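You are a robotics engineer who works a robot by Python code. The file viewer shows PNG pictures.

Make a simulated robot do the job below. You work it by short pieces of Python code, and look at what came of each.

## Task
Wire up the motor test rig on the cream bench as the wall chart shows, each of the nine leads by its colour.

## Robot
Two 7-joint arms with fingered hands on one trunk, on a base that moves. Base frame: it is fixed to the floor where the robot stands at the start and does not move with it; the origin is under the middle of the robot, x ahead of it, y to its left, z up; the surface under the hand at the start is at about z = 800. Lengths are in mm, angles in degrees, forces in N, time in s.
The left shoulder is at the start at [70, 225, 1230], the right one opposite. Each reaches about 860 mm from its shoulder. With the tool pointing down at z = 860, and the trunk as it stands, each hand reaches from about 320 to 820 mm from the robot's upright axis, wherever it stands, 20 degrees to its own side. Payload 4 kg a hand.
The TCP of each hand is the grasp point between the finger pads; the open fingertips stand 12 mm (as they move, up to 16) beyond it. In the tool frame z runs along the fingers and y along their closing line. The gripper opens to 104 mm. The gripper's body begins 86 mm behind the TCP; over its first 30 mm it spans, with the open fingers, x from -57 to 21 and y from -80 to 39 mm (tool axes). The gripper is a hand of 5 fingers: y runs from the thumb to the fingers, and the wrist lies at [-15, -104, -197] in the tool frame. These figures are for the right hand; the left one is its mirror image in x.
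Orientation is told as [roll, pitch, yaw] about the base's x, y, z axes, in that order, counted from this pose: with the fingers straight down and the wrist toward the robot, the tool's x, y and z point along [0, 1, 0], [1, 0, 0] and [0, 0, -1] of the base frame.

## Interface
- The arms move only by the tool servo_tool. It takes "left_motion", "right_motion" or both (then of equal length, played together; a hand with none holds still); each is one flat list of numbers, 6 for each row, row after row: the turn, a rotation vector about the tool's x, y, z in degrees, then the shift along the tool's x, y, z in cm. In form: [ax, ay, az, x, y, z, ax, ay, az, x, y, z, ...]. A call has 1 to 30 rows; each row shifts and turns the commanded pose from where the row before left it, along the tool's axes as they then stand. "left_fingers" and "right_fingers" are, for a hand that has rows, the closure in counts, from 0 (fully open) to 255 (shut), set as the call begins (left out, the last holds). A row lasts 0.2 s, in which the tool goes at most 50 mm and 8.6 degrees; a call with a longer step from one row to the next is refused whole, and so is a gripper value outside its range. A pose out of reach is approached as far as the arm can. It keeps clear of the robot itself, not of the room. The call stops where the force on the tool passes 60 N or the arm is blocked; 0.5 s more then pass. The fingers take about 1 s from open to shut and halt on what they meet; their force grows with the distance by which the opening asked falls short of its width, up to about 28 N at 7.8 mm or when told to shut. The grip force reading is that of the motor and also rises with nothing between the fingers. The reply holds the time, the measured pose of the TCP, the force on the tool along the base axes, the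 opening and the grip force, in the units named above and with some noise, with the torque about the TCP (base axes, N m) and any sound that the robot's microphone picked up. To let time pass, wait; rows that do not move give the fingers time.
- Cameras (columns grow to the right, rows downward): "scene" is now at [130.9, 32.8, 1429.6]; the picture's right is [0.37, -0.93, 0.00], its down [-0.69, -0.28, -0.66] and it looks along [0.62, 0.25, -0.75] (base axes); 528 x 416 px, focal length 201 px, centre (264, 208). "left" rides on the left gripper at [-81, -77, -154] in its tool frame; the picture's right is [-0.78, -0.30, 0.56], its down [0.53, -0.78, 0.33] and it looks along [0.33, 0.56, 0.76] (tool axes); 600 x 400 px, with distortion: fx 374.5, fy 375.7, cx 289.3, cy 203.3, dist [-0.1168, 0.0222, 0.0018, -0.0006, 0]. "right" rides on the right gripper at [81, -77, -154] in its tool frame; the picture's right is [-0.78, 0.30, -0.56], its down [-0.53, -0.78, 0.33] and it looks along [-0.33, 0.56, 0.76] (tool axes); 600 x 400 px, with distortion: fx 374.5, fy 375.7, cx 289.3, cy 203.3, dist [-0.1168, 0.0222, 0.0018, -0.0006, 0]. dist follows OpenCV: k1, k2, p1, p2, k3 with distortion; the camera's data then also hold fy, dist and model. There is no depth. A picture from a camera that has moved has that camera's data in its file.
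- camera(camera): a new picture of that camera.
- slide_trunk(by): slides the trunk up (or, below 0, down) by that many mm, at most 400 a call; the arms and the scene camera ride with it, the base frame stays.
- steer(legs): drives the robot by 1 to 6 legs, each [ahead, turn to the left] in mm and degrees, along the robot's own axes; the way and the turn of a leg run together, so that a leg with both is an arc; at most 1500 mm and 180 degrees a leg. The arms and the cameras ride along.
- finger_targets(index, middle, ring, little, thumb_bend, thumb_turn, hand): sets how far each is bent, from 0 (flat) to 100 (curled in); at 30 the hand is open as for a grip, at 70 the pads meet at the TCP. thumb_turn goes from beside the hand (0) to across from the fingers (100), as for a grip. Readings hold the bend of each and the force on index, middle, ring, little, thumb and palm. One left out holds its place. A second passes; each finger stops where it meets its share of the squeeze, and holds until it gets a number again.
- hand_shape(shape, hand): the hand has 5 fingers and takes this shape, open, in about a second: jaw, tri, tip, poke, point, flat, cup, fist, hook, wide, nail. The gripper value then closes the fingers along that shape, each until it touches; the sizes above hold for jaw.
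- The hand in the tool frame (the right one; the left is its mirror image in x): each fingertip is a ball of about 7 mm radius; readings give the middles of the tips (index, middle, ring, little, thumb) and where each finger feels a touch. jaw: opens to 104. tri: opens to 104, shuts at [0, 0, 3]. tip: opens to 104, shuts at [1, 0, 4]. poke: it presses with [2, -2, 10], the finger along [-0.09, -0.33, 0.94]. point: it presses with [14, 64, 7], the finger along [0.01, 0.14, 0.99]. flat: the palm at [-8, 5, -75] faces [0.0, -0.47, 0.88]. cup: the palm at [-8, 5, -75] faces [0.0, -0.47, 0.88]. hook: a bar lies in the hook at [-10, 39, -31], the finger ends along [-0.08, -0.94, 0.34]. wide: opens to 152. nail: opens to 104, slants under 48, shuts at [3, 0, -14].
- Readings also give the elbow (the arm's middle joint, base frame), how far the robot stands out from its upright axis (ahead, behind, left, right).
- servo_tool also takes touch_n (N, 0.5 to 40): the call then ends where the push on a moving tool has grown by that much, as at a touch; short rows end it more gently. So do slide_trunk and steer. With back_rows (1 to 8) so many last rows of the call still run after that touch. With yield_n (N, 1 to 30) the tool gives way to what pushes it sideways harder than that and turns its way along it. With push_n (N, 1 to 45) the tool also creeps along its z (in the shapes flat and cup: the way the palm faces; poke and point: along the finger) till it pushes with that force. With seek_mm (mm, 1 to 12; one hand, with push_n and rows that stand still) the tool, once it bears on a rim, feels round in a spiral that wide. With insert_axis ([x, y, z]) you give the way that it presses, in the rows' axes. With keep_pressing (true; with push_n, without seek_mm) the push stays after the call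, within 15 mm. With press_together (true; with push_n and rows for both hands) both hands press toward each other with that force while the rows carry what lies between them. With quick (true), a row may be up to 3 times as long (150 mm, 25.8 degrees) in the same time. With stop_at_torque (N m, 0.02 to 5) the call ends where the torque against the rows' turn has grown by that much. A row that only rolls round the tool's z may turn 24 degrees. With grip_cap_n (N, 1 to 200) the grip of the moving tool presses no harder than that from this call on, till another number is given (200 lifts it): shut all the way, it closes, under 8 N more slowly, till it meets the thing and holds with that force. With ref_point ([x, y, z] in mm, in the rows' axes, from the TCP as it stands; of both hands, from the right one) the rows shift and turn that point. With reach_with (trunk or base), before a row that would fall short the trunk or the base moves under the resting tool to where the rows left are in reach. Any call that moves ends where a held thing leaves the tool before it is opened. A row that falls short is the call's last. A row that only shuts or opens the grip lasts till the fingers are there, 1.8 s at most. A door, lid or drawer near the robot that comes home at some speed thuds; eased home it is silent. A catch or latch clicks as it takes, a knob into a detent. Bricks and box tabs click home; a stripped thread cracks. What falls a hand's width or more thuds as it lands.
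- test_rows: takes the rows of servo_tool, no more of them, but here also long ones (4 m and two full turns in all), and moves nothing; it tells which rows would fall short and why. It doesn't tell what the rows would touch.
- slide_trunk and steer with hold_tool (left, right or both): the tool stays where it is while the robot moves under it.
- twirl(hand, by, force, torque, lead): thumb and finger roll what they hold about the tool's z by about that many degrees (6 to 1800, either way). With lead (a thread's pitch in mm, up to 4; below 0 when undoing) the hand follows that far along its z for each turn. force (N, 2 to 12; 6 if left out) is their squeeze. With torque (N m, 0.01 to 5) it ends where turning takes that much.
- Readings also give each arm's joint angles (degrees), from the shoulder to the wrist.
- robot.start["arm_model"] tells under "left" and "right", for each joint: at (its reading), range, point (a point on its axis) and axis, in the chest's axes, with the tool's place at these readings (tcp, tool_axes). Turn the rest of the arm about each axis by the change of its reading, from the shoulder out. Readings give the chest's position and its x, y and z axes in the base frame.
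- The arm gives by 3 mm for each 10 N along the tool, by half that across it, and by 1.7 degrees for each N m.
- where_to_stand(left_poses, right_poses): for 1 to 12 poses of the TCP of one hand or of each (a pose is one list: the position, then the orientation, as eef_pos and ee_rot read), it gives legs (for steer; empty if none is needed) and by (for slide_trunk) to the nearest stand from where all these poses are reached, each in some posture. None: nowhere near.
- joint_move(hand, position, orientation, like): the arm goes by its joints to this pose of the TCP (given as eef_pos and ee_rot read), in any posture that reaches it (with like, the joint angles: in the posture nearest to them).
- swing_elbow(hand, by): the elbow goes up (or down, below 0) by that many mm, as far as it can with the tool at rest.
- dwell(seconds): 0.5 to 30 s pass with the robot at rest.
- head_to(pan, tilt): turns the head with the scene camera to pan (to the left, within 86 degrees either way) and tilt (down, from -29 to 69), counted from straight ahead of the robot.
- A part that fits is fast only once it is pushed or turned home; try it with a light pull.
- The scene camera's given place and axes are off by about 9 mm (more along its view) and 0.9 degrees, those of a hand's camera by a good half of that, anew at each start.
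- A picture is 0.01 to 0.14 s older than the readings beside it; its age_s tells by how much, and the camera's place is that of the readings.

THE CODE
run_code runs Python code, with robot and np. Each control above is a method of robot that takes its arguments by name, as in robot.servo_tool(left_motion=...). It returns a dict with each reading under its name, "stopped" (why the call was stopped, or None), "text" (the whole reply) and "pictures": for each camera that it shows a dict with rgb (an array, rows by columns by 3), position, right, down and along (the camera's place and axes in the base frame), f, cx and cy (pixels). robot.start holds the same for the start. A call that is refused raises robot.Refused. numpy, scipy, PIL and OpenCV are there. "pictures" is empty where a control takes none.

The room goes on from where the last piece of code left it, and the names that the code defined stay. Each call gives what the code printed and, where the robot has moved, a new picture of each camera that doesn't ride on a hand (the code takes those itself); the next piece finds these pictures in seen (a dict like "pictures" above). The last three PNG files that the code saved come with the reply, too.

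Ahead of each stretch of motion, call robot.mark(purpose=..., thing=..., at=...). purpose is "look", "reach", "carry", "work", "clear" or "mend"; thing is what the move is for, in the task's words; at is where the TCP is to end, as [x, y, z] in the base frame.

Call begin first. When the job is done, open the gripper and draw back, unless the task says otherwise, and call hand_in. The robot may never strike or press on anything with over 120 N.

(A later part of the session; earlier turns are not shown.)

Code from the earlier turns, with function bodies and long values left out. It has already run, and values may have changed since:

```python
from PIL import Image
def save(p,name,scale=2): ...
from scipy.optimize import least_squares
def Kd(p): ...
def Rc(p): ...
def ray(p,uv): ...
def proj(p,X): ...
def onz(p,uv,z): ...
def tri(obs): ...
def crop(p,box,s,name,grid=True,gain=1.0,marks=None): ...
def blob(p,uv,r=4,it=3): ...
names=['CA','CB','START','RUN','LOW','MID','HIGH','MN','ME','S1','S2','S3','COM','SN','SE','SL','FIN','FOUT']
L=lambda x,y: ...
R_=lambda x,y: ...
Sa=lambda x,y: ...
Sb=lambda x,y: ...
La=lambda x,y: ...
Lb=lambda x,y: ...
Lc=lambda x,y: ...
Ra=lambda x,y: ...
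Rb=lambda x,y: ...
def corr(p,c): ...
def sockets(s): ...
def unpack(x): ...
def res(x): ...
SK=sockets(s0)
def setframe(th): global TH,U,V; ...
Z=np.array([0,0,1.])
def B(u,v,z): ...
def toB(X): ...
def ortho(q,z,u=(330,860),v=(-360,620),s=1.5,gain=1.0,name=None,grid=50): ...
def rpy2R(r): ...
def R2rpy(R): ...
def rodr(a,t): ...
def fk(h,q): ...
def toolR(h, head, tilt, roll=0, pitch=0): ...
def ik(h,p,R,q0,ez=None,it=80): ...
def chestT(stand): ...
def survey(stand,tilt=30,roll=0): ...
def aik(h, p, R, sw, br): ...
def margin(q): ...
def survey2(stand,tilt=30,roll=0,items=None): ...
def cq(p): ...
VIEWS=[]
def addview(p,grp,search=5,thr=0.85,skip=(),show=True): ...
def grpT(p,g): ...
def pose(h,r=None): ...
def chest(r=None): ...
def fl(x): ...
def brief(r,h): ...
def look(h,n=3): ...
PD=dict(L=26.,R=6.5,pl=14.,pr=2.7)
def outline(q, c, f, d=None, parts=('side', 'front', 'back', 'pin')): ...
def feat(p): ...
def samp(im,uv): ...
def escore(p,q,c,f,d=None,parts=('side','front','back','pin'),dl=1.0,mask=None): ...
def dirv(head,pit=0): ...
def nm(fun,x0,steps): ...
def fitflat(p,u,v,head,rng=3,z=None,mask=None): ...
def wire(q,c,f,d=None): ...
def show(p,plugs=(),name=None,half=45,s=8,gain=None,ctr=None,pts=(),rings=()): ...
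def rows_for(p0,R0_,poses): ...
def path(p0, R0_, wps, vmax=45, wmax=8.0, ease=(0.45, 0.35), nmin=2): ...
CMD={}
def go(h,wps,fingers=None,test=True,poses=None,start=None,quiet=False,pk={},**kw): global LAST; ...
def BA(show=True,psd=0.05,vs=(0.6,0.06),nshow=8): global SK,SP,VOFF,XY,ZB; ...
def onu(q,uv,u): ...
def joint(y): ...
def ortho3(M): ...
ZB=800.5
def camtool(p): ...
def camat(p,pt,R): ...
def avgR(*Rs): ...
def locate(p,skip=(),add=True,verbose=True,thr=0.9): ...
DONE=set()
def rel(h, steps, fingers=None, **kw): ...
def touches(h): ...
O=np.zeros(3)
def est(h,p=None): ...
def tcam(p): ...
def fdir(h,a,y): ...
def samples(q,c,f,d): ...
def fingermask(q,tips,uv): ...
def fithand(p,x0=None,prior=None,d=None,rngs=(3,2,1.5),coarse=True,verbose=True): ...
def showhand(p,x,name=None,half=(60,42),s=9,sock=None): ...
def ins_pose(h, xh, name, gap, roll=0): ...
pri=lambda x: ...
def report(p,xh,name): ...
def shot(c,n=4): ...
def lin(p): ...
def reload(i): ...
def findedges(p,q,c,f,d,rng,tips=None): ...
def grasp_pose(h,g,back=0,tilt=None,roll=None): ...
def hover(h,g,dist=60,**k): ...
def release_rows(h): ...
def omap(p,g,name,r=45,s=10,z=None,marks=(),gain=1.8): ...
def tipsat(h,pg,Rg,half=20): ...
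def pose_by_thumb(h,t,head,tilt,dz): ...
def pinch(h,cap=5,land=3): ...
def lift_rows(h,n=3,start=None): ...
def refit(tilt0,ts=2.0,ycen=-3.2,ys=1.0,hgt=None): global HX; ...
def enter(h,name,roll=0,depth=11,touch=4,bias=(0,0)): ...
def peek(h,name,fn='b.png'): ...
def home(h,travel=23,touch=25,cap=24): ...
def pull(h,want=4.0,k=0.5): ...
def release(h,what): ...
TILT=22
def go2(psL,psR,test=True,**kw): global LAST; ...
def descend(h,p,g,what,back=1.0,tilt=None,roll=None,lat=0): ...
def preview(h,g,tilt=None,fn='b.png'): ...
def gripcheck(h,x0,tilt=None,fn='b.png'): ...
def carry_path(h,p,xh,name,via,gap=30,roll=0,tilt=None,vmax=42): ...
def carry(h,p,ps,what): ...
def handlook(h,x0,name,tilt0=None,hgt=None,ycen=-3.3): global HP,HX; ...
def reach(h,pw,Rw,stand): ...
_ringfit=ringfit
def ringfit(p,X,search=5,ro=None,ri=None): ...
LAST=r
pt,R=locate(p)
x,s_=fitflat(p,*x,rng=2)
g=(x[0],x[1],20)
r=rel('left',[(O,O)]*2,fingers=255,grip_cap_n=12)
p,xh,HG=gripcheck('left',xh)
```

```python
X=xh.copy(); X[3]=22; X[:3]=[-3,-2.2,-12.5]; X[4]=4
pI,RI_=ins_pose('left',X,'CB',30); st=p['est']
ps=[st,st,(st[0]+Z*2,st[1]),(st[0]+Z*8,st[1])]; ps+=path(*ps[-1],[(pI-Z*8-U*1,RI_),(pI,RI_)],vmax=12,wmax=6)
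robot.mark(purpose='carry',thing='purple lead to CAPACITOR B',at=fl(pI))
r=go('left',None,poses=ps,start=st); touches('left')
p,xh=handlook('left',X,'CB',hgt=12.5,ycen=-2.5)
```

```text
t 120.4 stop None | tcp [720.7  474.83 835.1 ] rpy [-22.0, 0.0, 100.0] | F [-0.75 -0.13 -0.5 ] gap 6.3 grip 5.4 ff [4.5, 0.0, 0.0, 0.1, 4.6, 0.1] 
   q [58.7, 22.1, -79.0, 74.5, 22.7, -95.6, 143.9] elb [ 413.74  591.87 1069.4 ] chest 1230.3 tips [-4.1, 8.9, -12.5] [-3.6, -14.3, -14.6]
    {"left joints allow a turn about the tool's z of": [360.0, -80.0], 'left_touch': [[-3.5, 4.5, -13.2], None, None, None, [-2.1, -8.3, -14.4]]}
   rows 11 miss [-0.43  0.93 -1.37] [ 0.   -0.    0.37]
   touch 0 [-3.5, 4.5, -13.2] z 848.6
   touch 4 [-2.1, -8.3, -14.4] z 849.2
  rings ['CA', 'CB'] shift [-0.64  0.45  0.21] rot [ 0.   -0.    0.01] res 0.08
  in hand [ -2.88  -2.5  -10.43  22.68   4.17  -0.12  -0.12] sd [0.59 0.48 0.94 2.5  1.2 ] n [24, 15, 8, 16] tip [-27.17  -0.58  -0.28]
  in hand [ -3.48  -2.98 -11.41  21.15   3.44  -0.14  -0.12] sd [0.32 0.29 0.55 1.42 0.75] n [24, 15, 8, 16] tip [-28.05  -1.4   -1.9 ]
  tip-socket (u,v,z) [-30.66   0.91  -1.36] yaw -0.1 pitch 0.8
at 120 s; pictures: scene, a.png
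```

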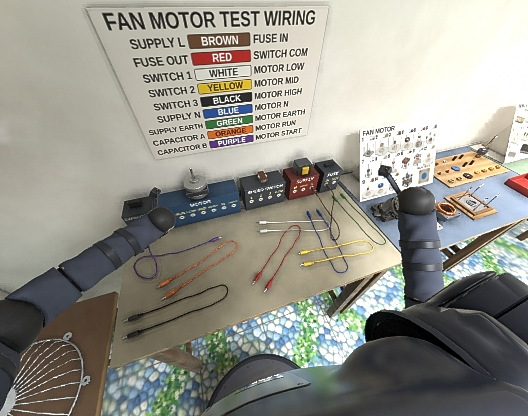

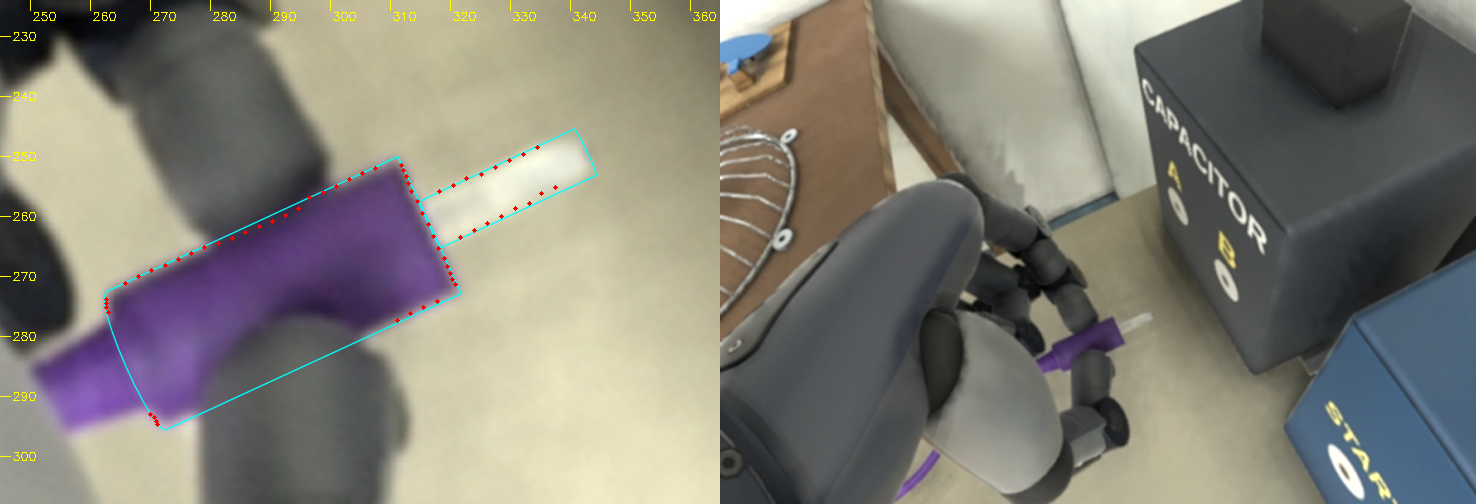

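```python
def near(h,name,roll=0,gap=4.5):
    st=HP['est']; p1,R1=ins_pose(h,HX,name,gap,roll)
    r=go(h,[(p1,R1)],start=st,pk=dict(vmax=9,wmax=3,ease=(0.7,0.35)),quiet=True); CMD[h]=(p1,R1)
    if r is None: return None
    return aim(h,name,p1,R1)
def aim(h,name,p1,R1):
    global HP,HX
    p=look(h,5); pm,Rm=locate(p,skip=names)
    # prior pose: readings and the commanded pose; then the socket's own ring fixes the sideways part
    pm=(pm*0.6+p1*0.4); Rm=avgR(Rm,Rm,R1); q=camat(p,pm,Rm)
    o=_ringfit(q,SK[name],3); sh=np.zeros(3)
    if o and o[1]>0.6:
        f=lambda x:np.r_[x/0.6,(proj(cq(camat(p,pm+x,Rm)),SK[name])-o[0])/0.4]; sh=least_squares(f,np.zeros(3)).x
    print('  readings-commanded',toB(pm-p1)/0.6,'ring',None if o is None else (o[2],round(o[1],2)),'shift',toB(sh))
    pt=pm+sh; q=camat(p,pt,Rm)
    for k in('position','right','down','along'): p[k]=q[k]
    p['est']=(pt,Rm); X0=HX.copy(); s=1 if h=='right' else -1; t=np.radians(X0[3]); hg=lambda x:s*x[0]*np.sin(t)-x[2]*np.cos(t)
    xh=fithand(p,X0,prior=lambda x:[(hg(x)-hg(X0))/0.3,(x[3]-X0[3])/0.7],coarse=False,rngs=(3,2,1.5)); HP,HX=p,xh
    d=report(p,xh,name)
    show(p,[(pt+Rm@xh[:3],Rm@fdir(h,xh[3],xh[4]))],'b.png',ctr=(262 if h=='right' else 316,262),half=(62,42),rings=[SK[name]],s=8,gain=2.2); return d
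robot.mark(purpose='work',thing='purple lead into CAPACITOR B',at=fl(ins_pose('left',HX,'CB',-13.6)[0]))
near('left','CB')
```

```text
readings-commanded [ 1.44 -3.16  0.18] ring (array([0.23, 1.78]), np.float64(0.91)) shift [0.24 0.66 0.33]
  in hand [ -3.35  -2.94 -11.43  21.14   5.33  -0.17  -0.14] sd [0.14 0.15 0.26 0.65 0.49] n [25, 15, 8, 16] tip [-27.87  -0.49  -1.95]
  tip-socket (u,v,z) [-3.58 -0.35  0.52] yaw 1.9 pitch 0.3
at 122 s; pictures: scene, b.png
```

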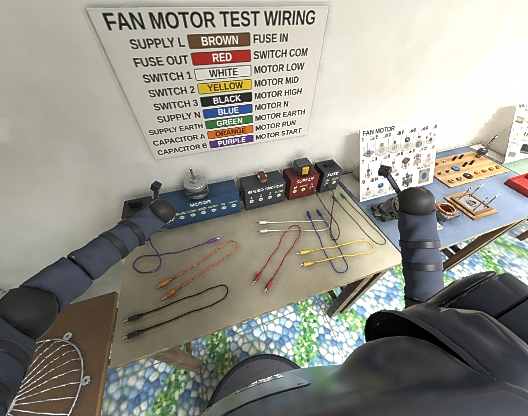

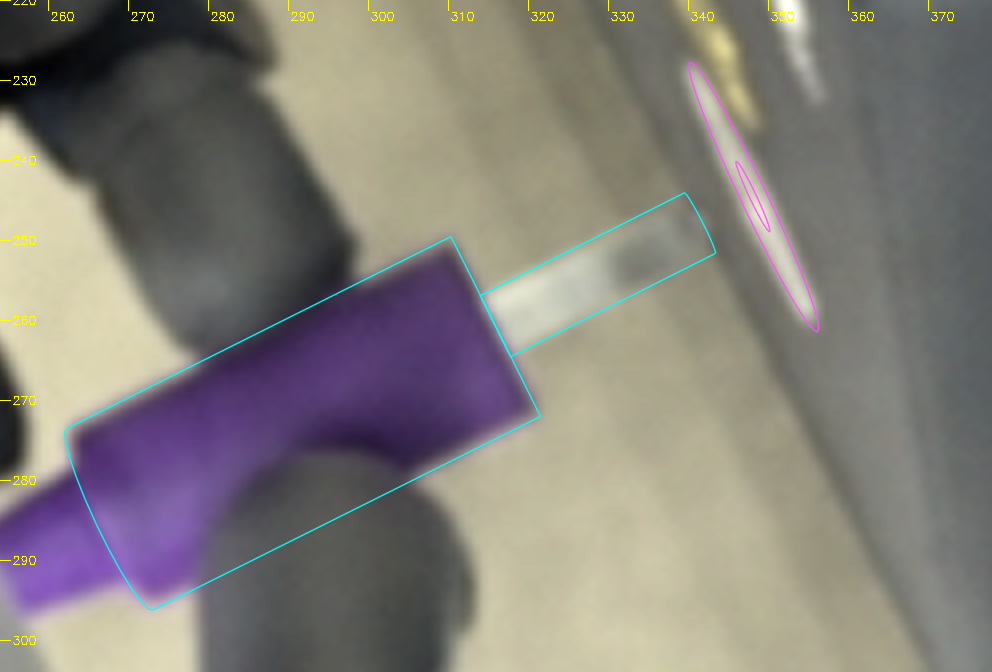

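```python
def feed(h,name,depth=6.0,touch=3,cap=20,kz=0.8):
    d=report(HP,HX,name); cor=-V*d[1]-Z*d[2]*kz
    if h: # keep the part that the camera sees well fully corrected
        s=1 if h=='right' else -1; e=toB(np.cross(U,(HP['est'][0]+HP['est'][1]@HX[:3])-cq(HP)['position'])); e=B(*e)/np.linalg.norm(e)
        cor+=e*((-V*d[1]-Z*d[2]-cor)@e)
    n=int(np.ceil((-d[0]+depth-1)/1.6)); st=(-d[0]+depth-1)/n
    r=rel(h,[(cor+U*1.0,O)]+[(U*st,O)]*n,touch_n=touch,grip_cap_n=cap,fingers=255); touches(h)
    p=look(h,3); pt,R=locate(p,skip=names); xh=fithand(p,HX,prior=lambda x:[(x[2]-HX[2])/0.5,(x[3]-HX[3])/1]); dd=report(p,xh,name)
    slip=(HX[:3]-xh[:3])@fdir(h,HX[3],HX[4]); print('  slip in hand %.1f'%slip)
    show(p,[(pt+R@xh[:3],R@fdir(h,xh[3],xh[4]))],'b.png',ctr=(268 if h=='right' else 310,264),half=(62,42),rings=[SK[name]],s=8,gain=2.2); return dd,slip
dd,slip=feed('left','CB')
```

```text
tip-socket (u,v,z) [-3.58 -0.35  0.52] yaw 1.9 pitch 0.3
t 123.4 stop None | tcp [753.65 473.22 836.9 ] rpy [-21.5, -0.1, 100.2] | F [-2.79 -0.46  0.3 ] gap 5.7 grip 15.8 ff [9.9, 0.1, 0.0, 0.0, 9.6, 0.0] 
   q [60.7, 17.0, -77.9, 63.1, 22.9, -91.1, 139.5] elb [ 424.08  565.79 1077.2 ] chest 1229.2 tips [-4.1, 8.9, -12.5] [-3.0, -14.1, -14.5]
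    {"left joints allow a turn about the tool's z of": [210.0, -60.0], 'left_touch': [[-4.5, 3.8, -13.4], None, None, None, [-2.7, -7.5, -14.2]]}
   rows 7 miss [-2.44  1.56 -0.27] [-0.02  0.1   0.1 ]
   touch 0 [-4.5, 3.8, -13.4] z 851.0
   touch 4 [-2.7, -7.5, -14.2] z 851.1
  in hand [ -2.85  -2.5  -11.3   21.16   3.85  -0.13  -0.02] sd [0.24 0.23 0.42 0.89 0.6 ] n [24, 15, 8, 11] tip [-27.41  -0.72  -1.79]
  tip-socket (u,v,z) [ 3.18 -0.82 -0.23] yaw 0.4 pitch 0.3
  slip in hand 0.4
at 123 s; pictures: scene, b.png
```

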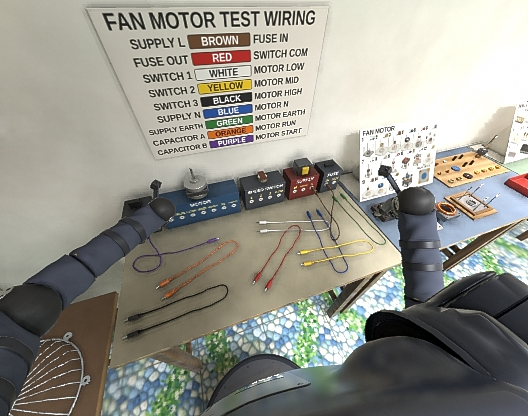

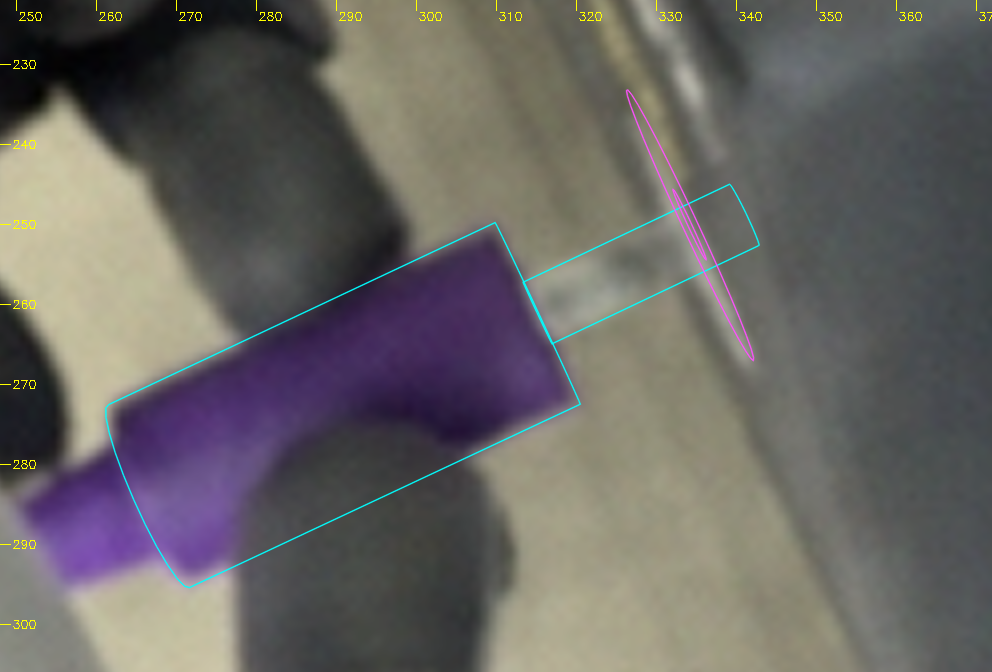

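```python
def seat(h,name,travel=23):
    r=home(h,travel); ok='snap' in str(r.get('heard'))
    if ok:
        r=pull(h,4.0,0.6); F=np.array(r[h+'_mean force'])@U; print('  pull %.1f N'%F)
    p=look(h,3); pt,R=locate(p,skip=names)
    show(p,[(SK[name]-U*PD['L']/2,U)],'b.png',ctr=(280 if h=='right' else 298,268),half=(62,42),rings=[SK[name]],s=7,gain=2.2)
    if ok: DONE.add(name)
    return ok
seat('left','CB')
```

```text
t 126.3 stop None | tcp [769.17 473.16 837.2 ] rpy [-21.6, -0.2, 100.5] | F [-23.02   0.54   0.9 ] gap 5.5 grip 24.7 ff [25.1, 0.0, 0.0, 0.0, 25.0, 0.0] 
   q [61.7, 13.7, -77.3, 55.8, 22.8, -88.2, 137.3] elb [ 432.31  548.36 1080.5 ] chest 1230.6 tips [-4.6, 8.4, -13.3] [0.7, -11.2, -17.4]
    {"left joints allow a turn about the tool's z of": [190.0, -40.0], 'heard': 'snap', 'left_touch': [[-3.6, 5.1, -11.9], None, None, None, [0.6, -7.4, -15.1]]}
   rows 12 miss [-7.48 -0.06  0.3 ] [ 0.12 -0.08  0.3 ]
   touch 0 [-3.6, 5.1, -11.9] z 849.6
   touch 4 [0.6, -7.4, -15.1] z 851.0
t 127.5 stop None | tcp [767.11 472.73 836.8 ] rpy [-21.3, 0.2, 99.9] | F [6.23 1.06 0.7 ] gap 4.5 grip 23.8 ff [22.5, 0.0, 0.0, 0.0, 20.4, 0.0] 
   q [62.1, 15.7, -78.6, 59.8, 24.1, -89.4, 138.3] elb [ 430.98  558.15 1081.4 ] chest 1229.0 tips [-4.6, 8.4, -13.3] [-2.3, -11.9, -16.4]
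    {"left joints allow a turn about the tool's z of": [210.0, -50.0], 'left_mean force': [4.26, 3.13, 0.92], 'left_touch': [[-4.0, 3.8, -12.0], None, None, None, [-1.4, -7.5, -13.7]], 'right_mean force': [0.15, 0.06, 0.03]}
   rows 6 miss [14.15 -0.43 -0.4 ] [-0.45  0.22 -0.6 ]
  pull 4.9 N
at 128 s; pictures: scene, b.png
```

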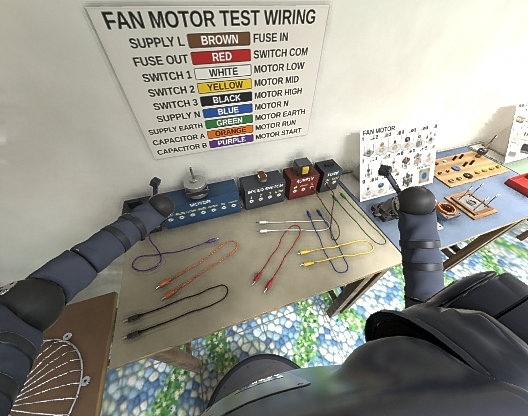

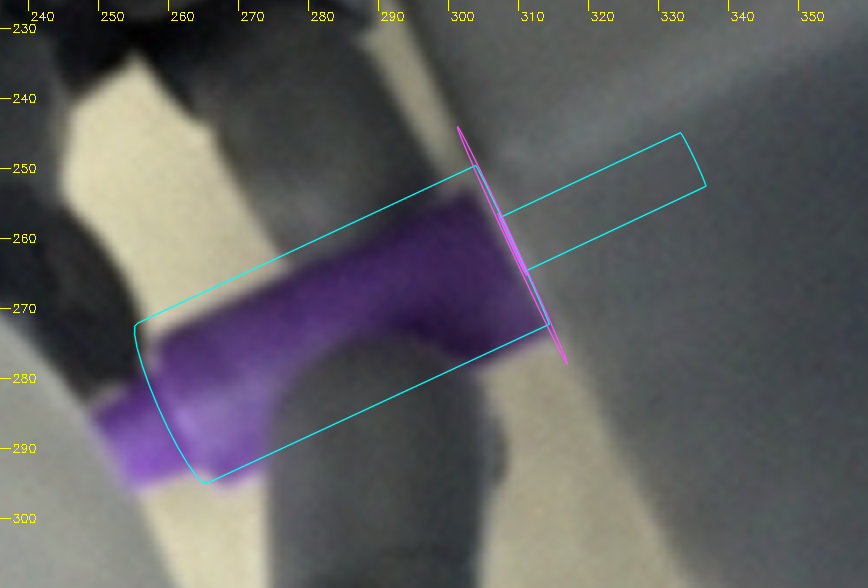

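```python
def scenefit(g,rng=10):
    ps_=shot('scene',4); x,s_=fitflat(ps_,*g,rng=rng); print('  scene fit',x,round(s_,2)); return tuple(x),ps_
g,ps_=scenefit((678,217,-88),6)
release('left','purple lead in CAPACITOR B')
def to_hover(h,g,via,what,tilt=None,fn=True,rng=6,dist=60):
    tilt=tilt or TILT; ph,Rh=hover(h,g,dist,tilt=tilt); p0,R0_=pose(h)
    wps=[(B(*w[:3]),toolR(h,w[3],tilt)) for w in via]+[(ph,Rh)]
    robot.mark(purpose='reach',thing=what,at=fl(grasp_pose(h,g,tilt=tilt)[0]))
    r=go(h,wps,pk=dict(ease=(0.45,0.35)))
    if r is None: return None,None
    return hoverlook(h,g,tilt,rng)
def hoverlook(h,g,tilt=None,rng=6):
    p=look(h); pt,R=locate(p); x,s_=fitflat(p,*g,rng=rng); x,s_=fitflat(p,*x,rng=1); print('  plug',x,round(s_,2))
    a=show(p,[(B(x[0],x[1],ZB+PD['R']),dirv(x[2]))],None,half=(55,45),s=6)
    b=omap(p,x,None,r=54,s=5,z=ZB+3,marks=tipsat(h,*grasp_pose(h,x,1.0,tilt)),gain=1.7 if h=='right' else 1.3)
    Image.fromarray(np.hstack([a[:540],b[:540]])).save('a.png'); return p,tuple(x)
p,g=to_hover('left',g,[(720,455,895,-12),(680,340,895,-60)],'purple lead, second plug')
```

```text
scene fit [ 656.16  234.05 -116.38] 1.17
t 128.8 stop None | tcp [761.66 472.72 849.5 ] rpy [-21.2, 0.2, 99.9] | F [-0.12 -0.07  0.7 ] gap 23.8 grip 0.1 ff [0.0, 0.0, 0.1, 0.0, 0.0, 0.0] 
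   q [62.5, 16.9, -77.9, 62.8, 24.5, -91.6, 138.0] elb [ 431.43  565.97 1085.3 ] chest 1228.7 tips [-3.3, 19.4, -12.4] [-2.2, -19.7, -15.0]
    {"left joints allow a turn about the tool's z of": [210.0, -60.0]}
   rows 4 miss [-4.41 -0.01 -0.3 ] [-0.02  0.1  -0.  ]
t 132.6 stop None | tcp [664.86 252.63 849.9 ] rpy [-21.6, 0.1, -12.7] | F [-0.48 -0.29 -0.4 ] gap 23.6 grip 0.0 ff [0.0, 0.0, 0.0, 0.0, 0.0, 0.1] 
   q [72.9, 24.5, -100.7, 80.7, 70.7, -28.6, 42.1] elb [ 431.82  606.62 1138.1 ] chest 1229.6 tips [-3.3, 19.4, -12.4] [-1.9, -18.8, -15.1]
    {"left joints allow a turn about the tool's z of": [0.0, -130.0]}
   rows 17 miss [-0.52  1.33 -1.3 ] [0.41 0.01 0.05]
  rings ['MN', 'ME', 'S1'] shift [ 0.05 -1.14  0.61] rot [-0.   -0.02 -0.03] res 0.16
  plug [646.32 226.63 -94.59] 1.5
at 133 s; pictures: scene, a.png
```

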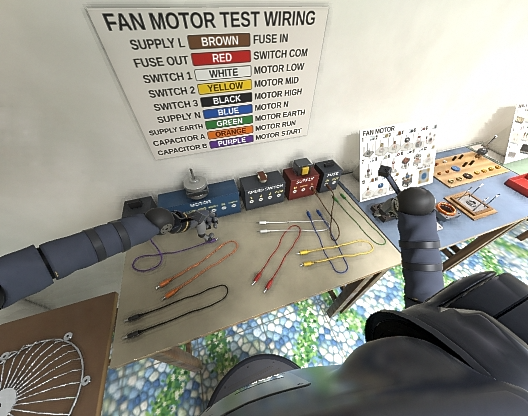

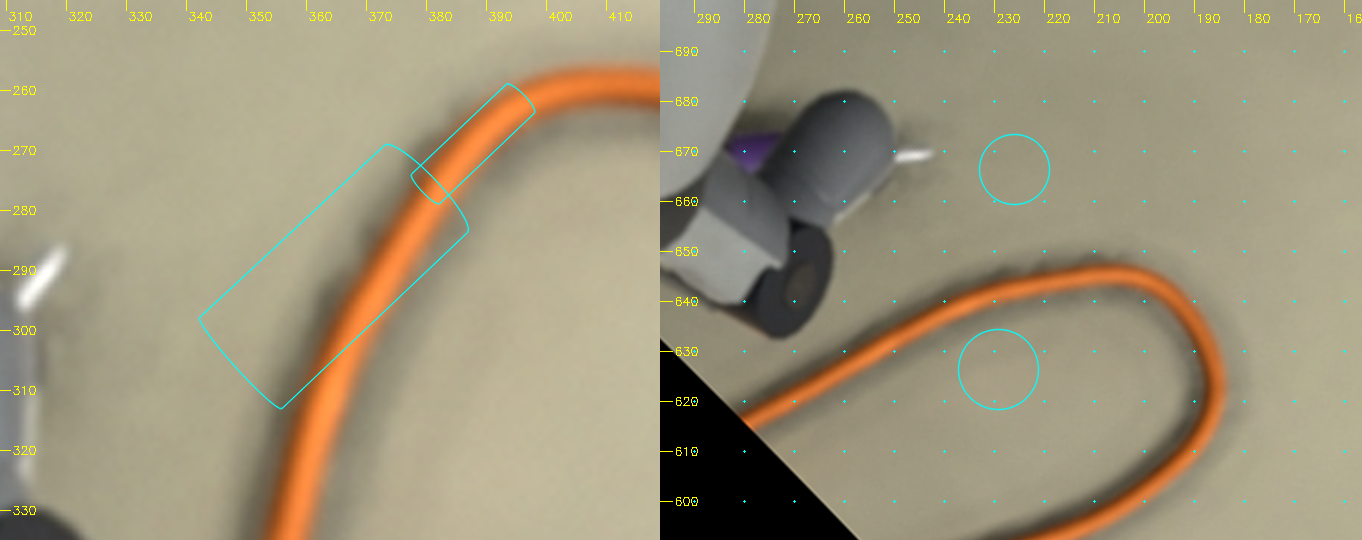

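```python
ortho(cq(ps_),ZB+6,u=(520,790),v=(170,560),s=3,name='a.png'); q=cq(p)
print(toB(onz(q,[(319.5,286.5),(312.5,296)],ZB+6))); save(p,'b.png',2)
```

```text
[[668.65 242.8  806.32]
 [667.71 249.99 806.32]]
at 133 s; pictures: a.png, b.png
```

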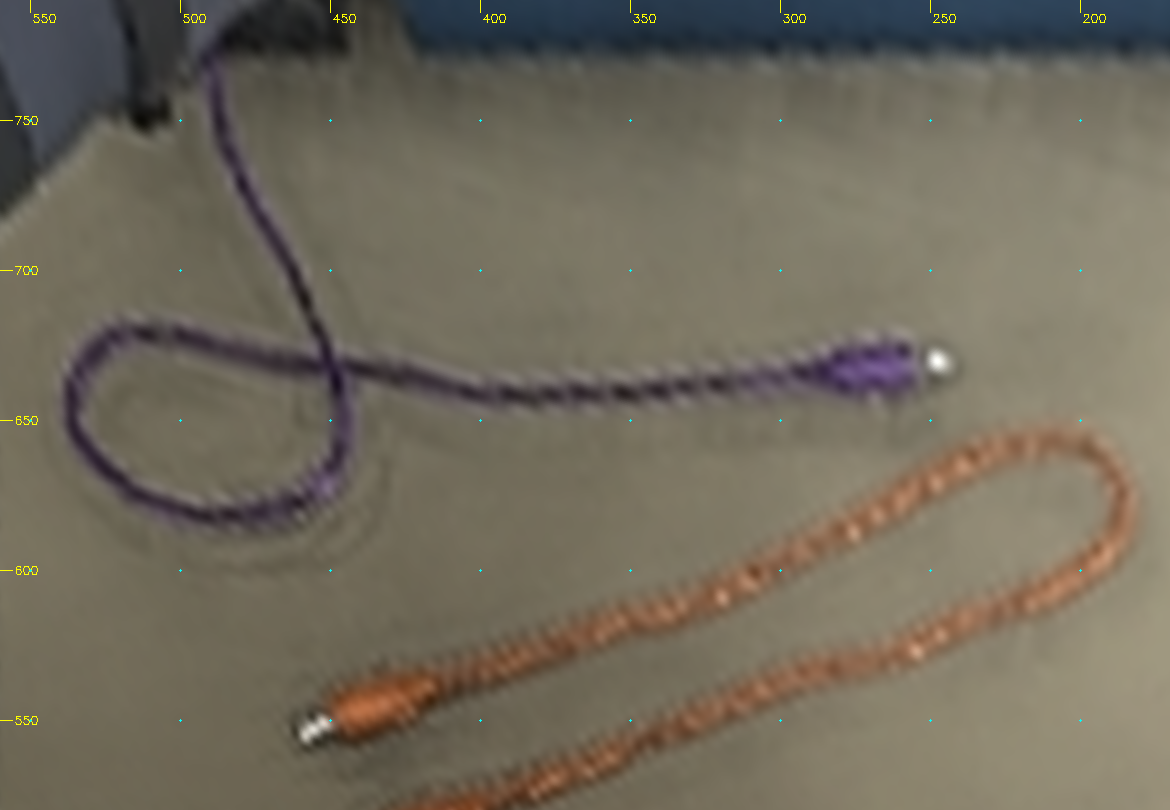

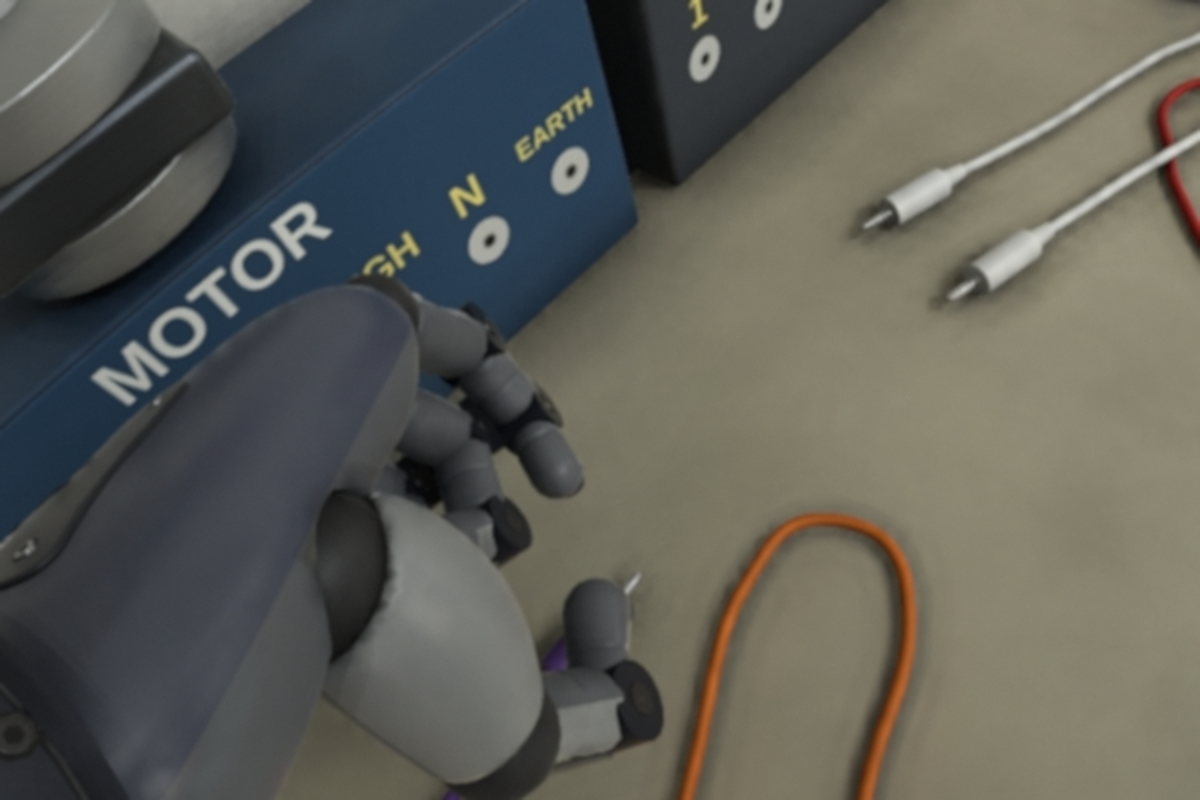

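```python
g=(666.8,269,-85)
descend('left',p,g,'purple lead, second plug'); p,xh=preview('left',g)
```

```text
t 134.8 stop None | tcp [667.68 266.35 797.  ] rpy [-22.3, 0.3, 18.3] | F [ 0.8  -0.09 -0.1 ] gap 23.6 grip 0.0 ff [0.0, 0.0, 0.0, 0.1, 0.1, 0.0] 
   q [57.7, 23.8, -90.1, 85.3, 24.5, -46.7, 93.4] elb [ 403.93  600.21 1065.4 ] chest 1228.5 tips [-3.3, 19.4, -12.4] [-1.9, -18.8, -15.1]
    {"left joints allow a turn about the tool's z of": [120.0, -120.0]}
   rows 9 miss [ 0.11 -0.78 -0.07] [-0.38  0.19 -0.33]
  rings ['START', 'RUN', 'LOW', 'MID', 'HIGH', 'MN'] shift [-0.46  0.75  0.02] rot [ 0.03  0.   -0.01] res 0.13
  in hand [-1.98 -0.72 -9.72 21.99  0.71 -0.26 -0.46] sd [0.16 0.14 0.26 0.9  0.64] n [36, 15, 4, 8] tip [-26.46  -0.4    0.17]
  plug from pinch centre: along 1.1, side(+index) -0.1, tips above touch 1.0
at 135 s; pictures: scene, b.png
```

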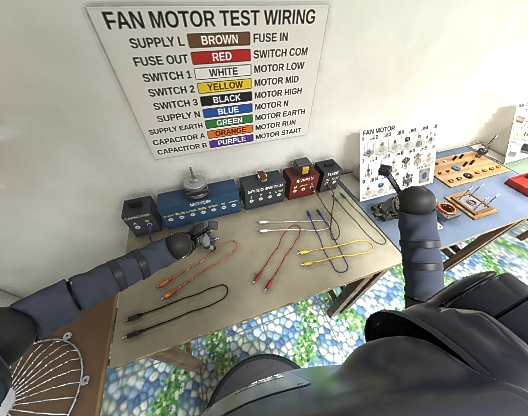

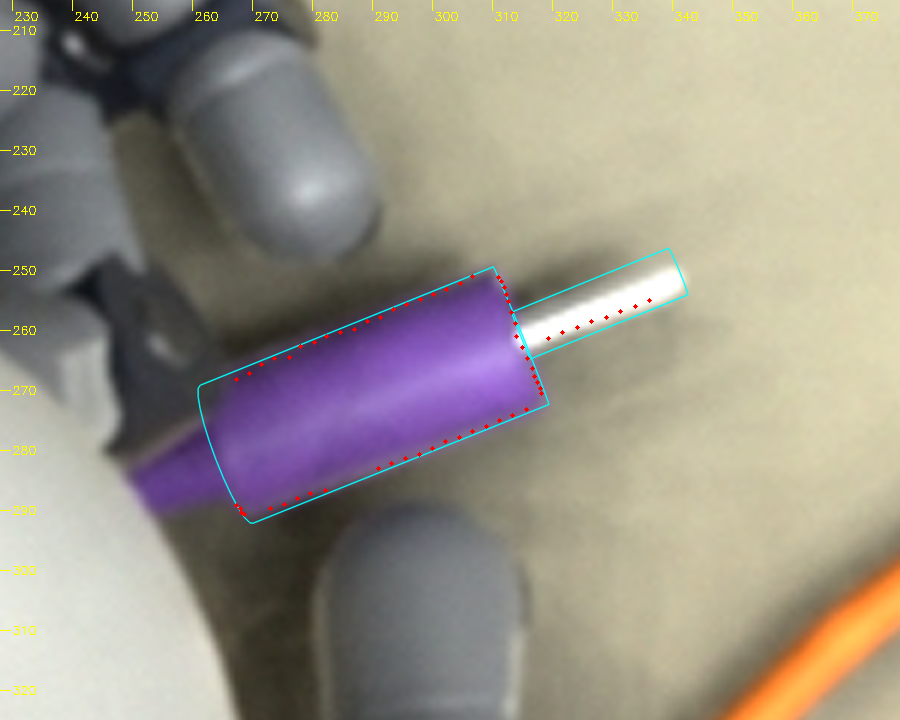

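```python
def pinch(h,cap=5,land=3):
    R=pose(h)[1]; dn=fl(R.T@-Z)
    if land: r=rel(h,[(O,O)]*land,push_n=3,insert_axis=dn,quiet=True); print('  landed z',r[h+'_eef_pos'][2],'F',r[h+'_ft_force'][2]); touches(h)
    r=rel(h,[(O,O)],fingers=255,grip_cap_n=cap,push_n=3,insert_axis=dn,quiet=True)
    if r[h+'_grip_force']<3.5: r=rel(h,[(O,O)]*2,fingers=255,quiet=True)
    brief(r,h); touches(h); return r
def held(h):
    t=LAST.get(h+'_touch'); 
    return bool(t and t[0] and t[4] and 9.5<t[0][1]-t[4][1]<15.5 and (t[0][2]+t[4][2])/2<-10.5)
def carry(h,p,ps,what,cap=12):
    robot.mark(purpose='carry',thing=what,at=fl(ps[-1][0]))
    r=go(h,None,poses=ps,start=p['est'],grip_cap_n=cap,fingers=255,test=False); touches(h); return r
pinch('left'); p,xh,HG=gripcheck('left',[-2,-3,-11,22,0]); print(held('left'))
ps=carry_path('left',p,xh,'START',[(672,325,865,-50)],vmax=30)
if held('left'):
    carry('left',p,ps,'purple lead to MOTOR START'); p,xh=handlook('left',xh,'START',hgt=HG-0.3,ycen=-2.7)
```

```text
landed z 793.8 F 2.3
   touch 0 [2.2, 17.8, -8.0] z 800.3
   touch 4 [1.5, -22.1, -8.6] z 801.3
t 137.5 stop None | tcp [666.28 265.25 793.5 ] rpy [-22.4, 0.2, 18.8] | F [0.12 0.07 3.3 ] gap 6.6 grip 4.7 ff [7.6, 0.0, 0.0, 0.0, 5.6, 0.0] 
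   q [57.1, 23.6, -89.9, 85.0, 23.6, -46.7, 94.0] elb [ 403.54  599.89 1058.2 ] chest 1228.5 tips [-3.5, 8.8, -13.9] [-3.2, -13.5, -15.8]
    {"left joints allow a turn about the tool's z of": [120.0, -120.0], 'left_mean force': [-0.01, 0.19, 2.73], 'left_touch': [[-1.9, 5.6, -12.0], None, None, None, [-2.2, -6.7, -14.2]], 'right_mean force': [0.04, -0.1, -0.18]}
   touch 0 [-1.9, 5.6, -12.0] z 805.3
   touch 4 [-2.2, -6.7, -14.2] z 807.5
  rings ['START', 'RUN', 'LOW', 'MID', 'HIGH', 'MN'] shift [ 0.11  1.53 -0.22] rot [ 0.05  0.02 -0.03] res 0.17
  in hand [ -1.92  -1.99 -10.17  21.69  -3.26  -0.12  -0.49] sd [0.75 0.7  1.38 2.07 1.04] n [21, 15, 8, 8] tip [-26.41  -3.49  -0.42]
  axis over bench 3.7 height over TCP if on bench 12.4
True
17 every row is in reach
t 141.4 stop None | tcp [722.02 398.36 837.9 ] rpy [-22.1, -0.1, 106.8] | F [0.77 0.22 0.1 ] gap 5.8 grip 5.7 ff [5.5, 0.0, 0.0, 0.1, 5.5, 0.0] 
   q [56.2, 7.2, -71.5, 62.9, 15.6, -103.2, 146.0] elb [ 424.08  511.05 1049.6 ] chest 1228.5 tips [-4.4, 8.9, -13.3] [-2.0, -12.9, -15.0]
    {"left joints allow a turn about the tool's z of": [360.0, -60.0], 'left_touch': [[-3.5, 3.9, -11.7], None, None, None, [-3.4, -7.4, -13.0]]}
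   rows 17 miss [ 1.02 -1.54 -1.14] [ 0.12 -0.07 -0.09]
   touch 0 [-3.5, 3.9, -11.7] z 850.1
   touch 4 [-3.4, -7.4, -13.0] z 851.2
  rings ['START', 'RUN'] shift [-0.18  0.97  0.39] rot [ 0.   -0.01  0.01] res 0.15
  in hand [ -2.55  -3.01 -11.38  22.81  -3.47  -0.14  -0.21] sd [0.77 0.63 1.21 2.62 1.22] n [24, 15, 8, 16] tip [-26.84  -4.61  -1.16]
  in hand [ -2.81  -3.21 -11.72  21.83  -3.93  -0.13  -0.17] sd [0.35 0.3  0.57 1.33 0.68] n [23, 15, 8, 16] tip [-27.25  -5.02  -1.92]
  tip-socket (u,v,z) [-28.64  -1.56   1.43] yaw -0.7 pitch 0.2
at 141 s; pictures: scene, b.png, a.png
```

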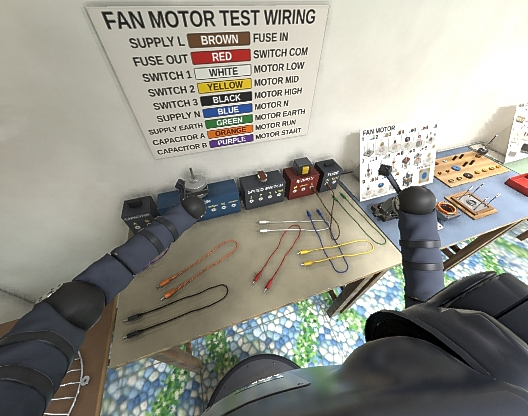

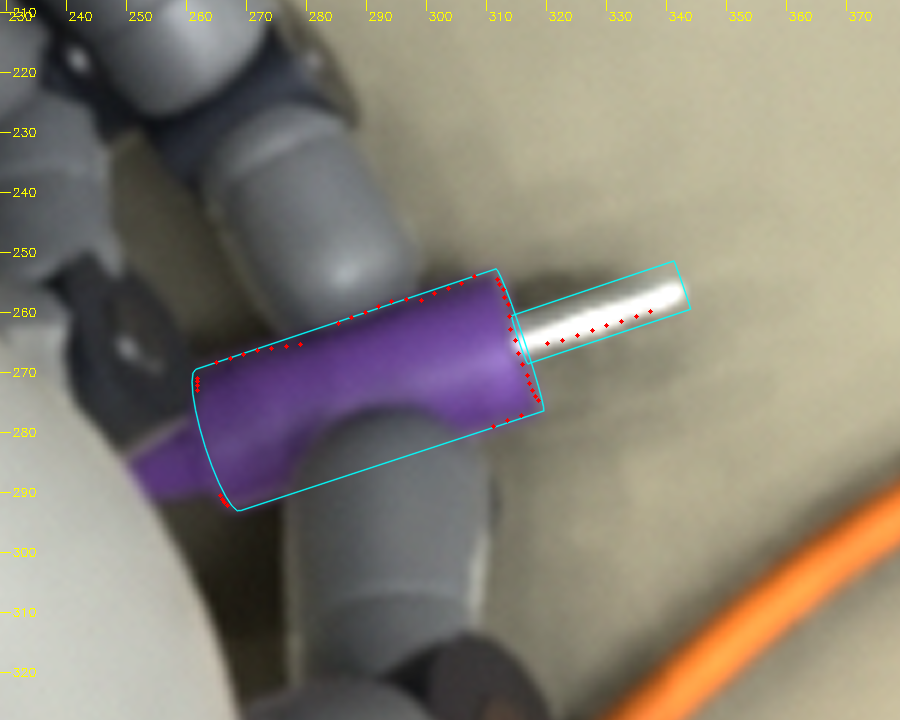

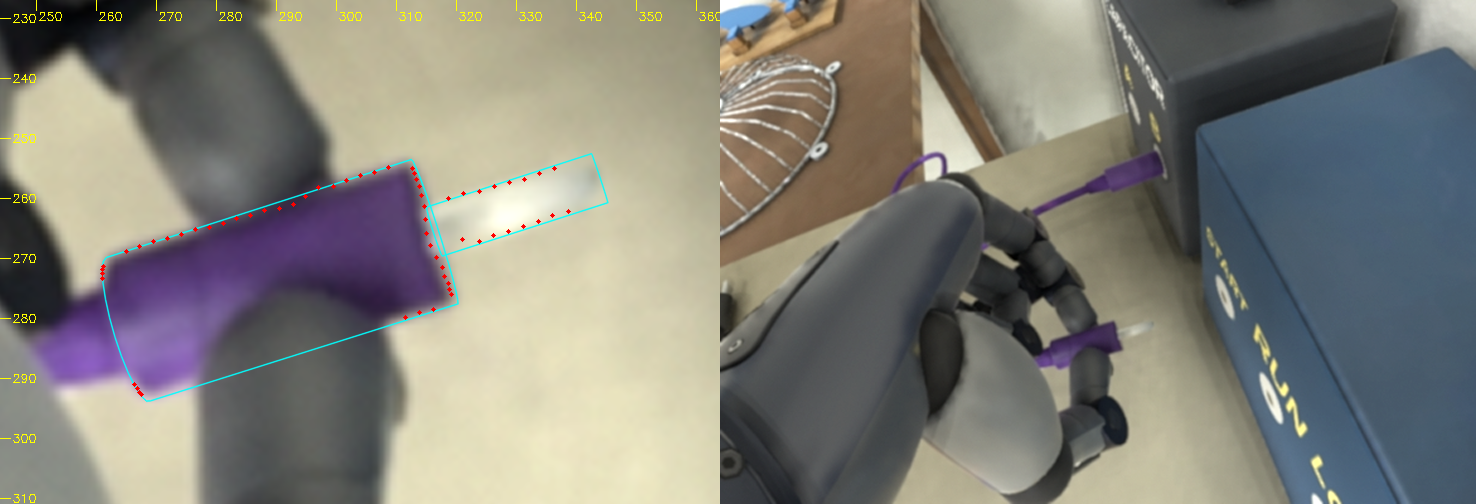

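```python
robot.mark(purpose='work',thing='purple lead into MOTOR START',at=fl(ins_pose('left',HX,'START',-13.6,10)[0]))
d=near('left','START',roll=10); Image.open('b.png').save('a.png')
if d is not None and np.hypot(d[1],d[2])<3: dd,slip=feed('left','START')
```

```text
readings-commanded [-1.32 -0.39 -0.74] ring (array([1.97, 0.65]), np.float64(0.8)) shift [-0.7   0.52  0.08]
  in hand [ -2.86  -3.18 -11.69  21.85  -4.87  -0.17  -0.16] sd [0.15 0.16 0.26 0.63 0.5 ] n [24, 15, 8, 15] tip [-27.28  -5.42  -1.9 ]
  tip-socket (u,v,z) [-5.93 -0.21 -0.33] yaw -1.1 pitch 0.1
  tip-socket (u,v,z) [-5.93 -0.21 -0.33] yaw -1.1 pitch 0.1
t 145.2 stop stopped in row 8 (left hand): the force on the tool changed by as much as was asked; the commanded pose now lies on the row's line, as far along as the tool got | tcp [754.12 399.22 834.9 ] rpy [-21.1, 10.0, 107.4] | F [-2.4   0.27 -1.2 ] gap 3.7 grip 14.1 ff [12.3, 0.1, 0.0, 0.1, 12.1, 0.0] 
   q [57.4, 6.7, -65.2, 56.3, 20.0, -94.2, 142.4] elb [ 427.89  507.25 1058.6 ] chest 1228.4 tips [-7.3, 7.9, -13.5] [-2.7, -13.1, -15.2]
    {"left joints allow a turn about the tool's z of": [220.0, -50.0], 'stopped in row 8 (left hand)': "the force on the tool changed by as much as was asked; the commanded pose now lies on the row's line, as far along as the tool got", 'left_touch': [[-6.4, 3.4, -9.7], None, None, None, [-5.4, -8.5, -10.9]]}
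   rows 8 miss [-2.05  0.67 -1.67] [0.  0.  0.1]
   touch 0 [-6.4, 3.4, -9.7] z 845.5
   touch 4 [-5.4, -8.5, -10.9] z 848.3
  in hand [ -4.29  -3.52 -11.92  22.56  -4.51  -0.17  -0.13] sd [0.25 0.24 0.44 0.91 0.59] n [24, 13, 8, 13] tip [-28.59  -5.59  -1.83]
  tip-socket (u,v,z) [ 5.02 -0.64 -0.95] yaw -0.9 pitch -0.7
  slip in hand -1.3
at 145 s; pictures: scene, a.png, b.png
```

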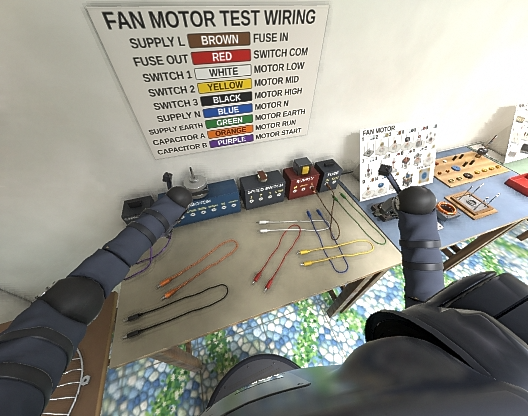

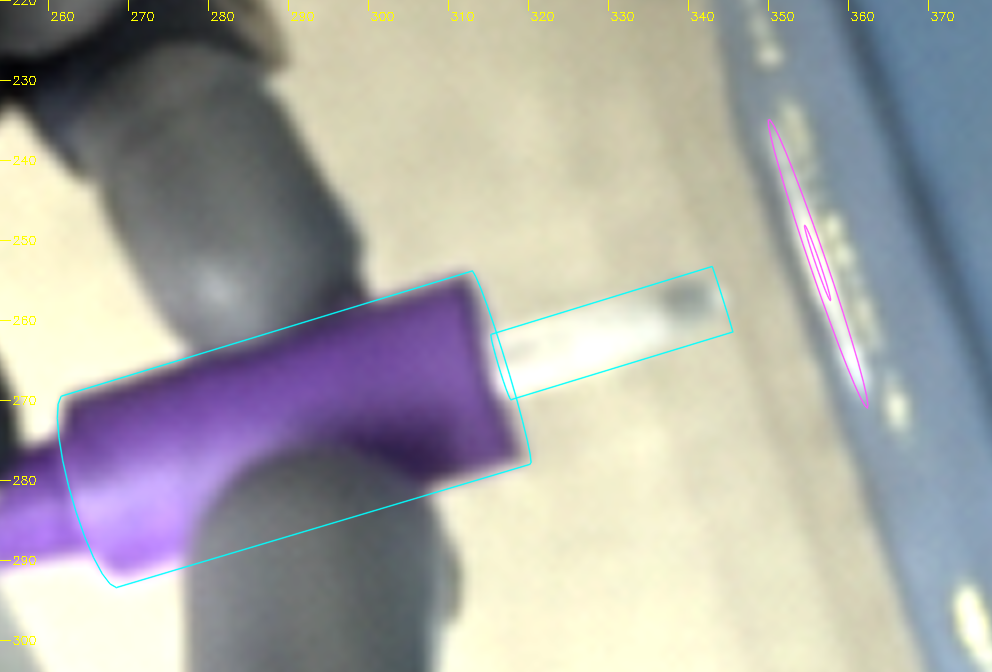

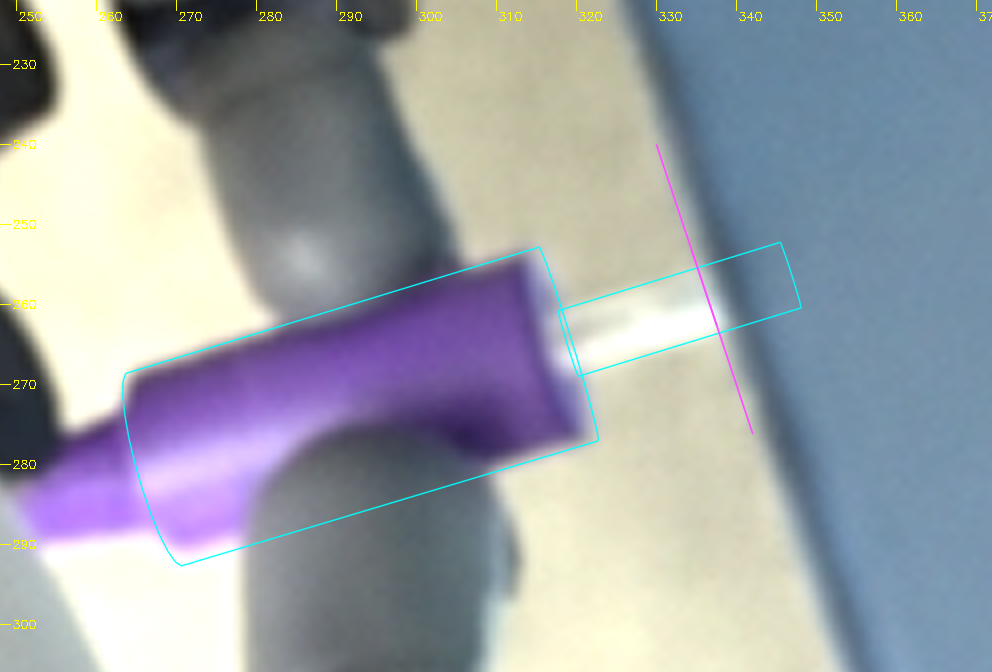

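```python
print(seat('left','START',22.5))
ps_=shot('scene',4); ortho(cq(ps_),ZB+5,u=(340,830),v=(-380,600),name='c.png');
```

```text
t 147.9 stop None | tcp [769.66 397.51 838.  ] rpy [-21.0, 9.9, 107.4] | F [-20.46  -1.62   1.8 ] gap 5.0 grip 24.0 ff [24.2, 0.0, 0.1, 0.1, 25.3, 0.1] 
   q [59.4, 3.5, -64.7, 48.4, 20.0, -90.8, 140.0] elb [ 436.4   490.57 1069.  ] chest 1228.0 tips [-4.2, 8.2, -14.1] [1.8, -11.7, -16.5]
    {"left joints allow a turn about the tool's z of": [200.0, -30.0], 'heard': 'snap', 'left_touch': [[-2.1, 4.7, -11.1], None, None, None, [-0.6, -7.1, -11.3]]}
   rows 12 miss [-7.47 -1.71  3.1 ] [ 0.07  0.12 -0.02]
   touch 0 [-2.1, 4.7, -11.1] z 848.1
   touch 4 [-0.6, -7.1, -11.3] z 849.8
t 149.1 stop None | tcp [766.21 397.73 837.5 ] rpy [-21.3, 10.0, 107.2] | F [ 7.92 -1.71  2.2 ] gap 4.1 grip 24.3 ff [23.7, 0.0, 0.0, 0.1, 23.7, 0.0] 
   q [58.4, 5.1, -64.4, 52.5, 19.5, -92.4, 141.0] elb [ 433.51  498.58 1063.8 ] chest 1227.9 tips [-4.4, 7.4, -13.0] [-1.7, -12.5, -14.4]
    {"left joints allow a turn about the tool's z of": [220.0, -40.0], 'left_mean force': [7.35, 1.25, 1.82], 'left_touch': [[-1.7, 3.4, -10.5], None, None, None, [-3.1, -8.0, -13.3]], 'right_mean force': [-0.26, -0.02, 0.16]}
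   rows 6 miss [11.23  0.22 -0.5 ] [-0.01 -0.31 -0.15]
  pull 7.4 N
True
at 149 s; pictures: scene, b.png, c.png
```

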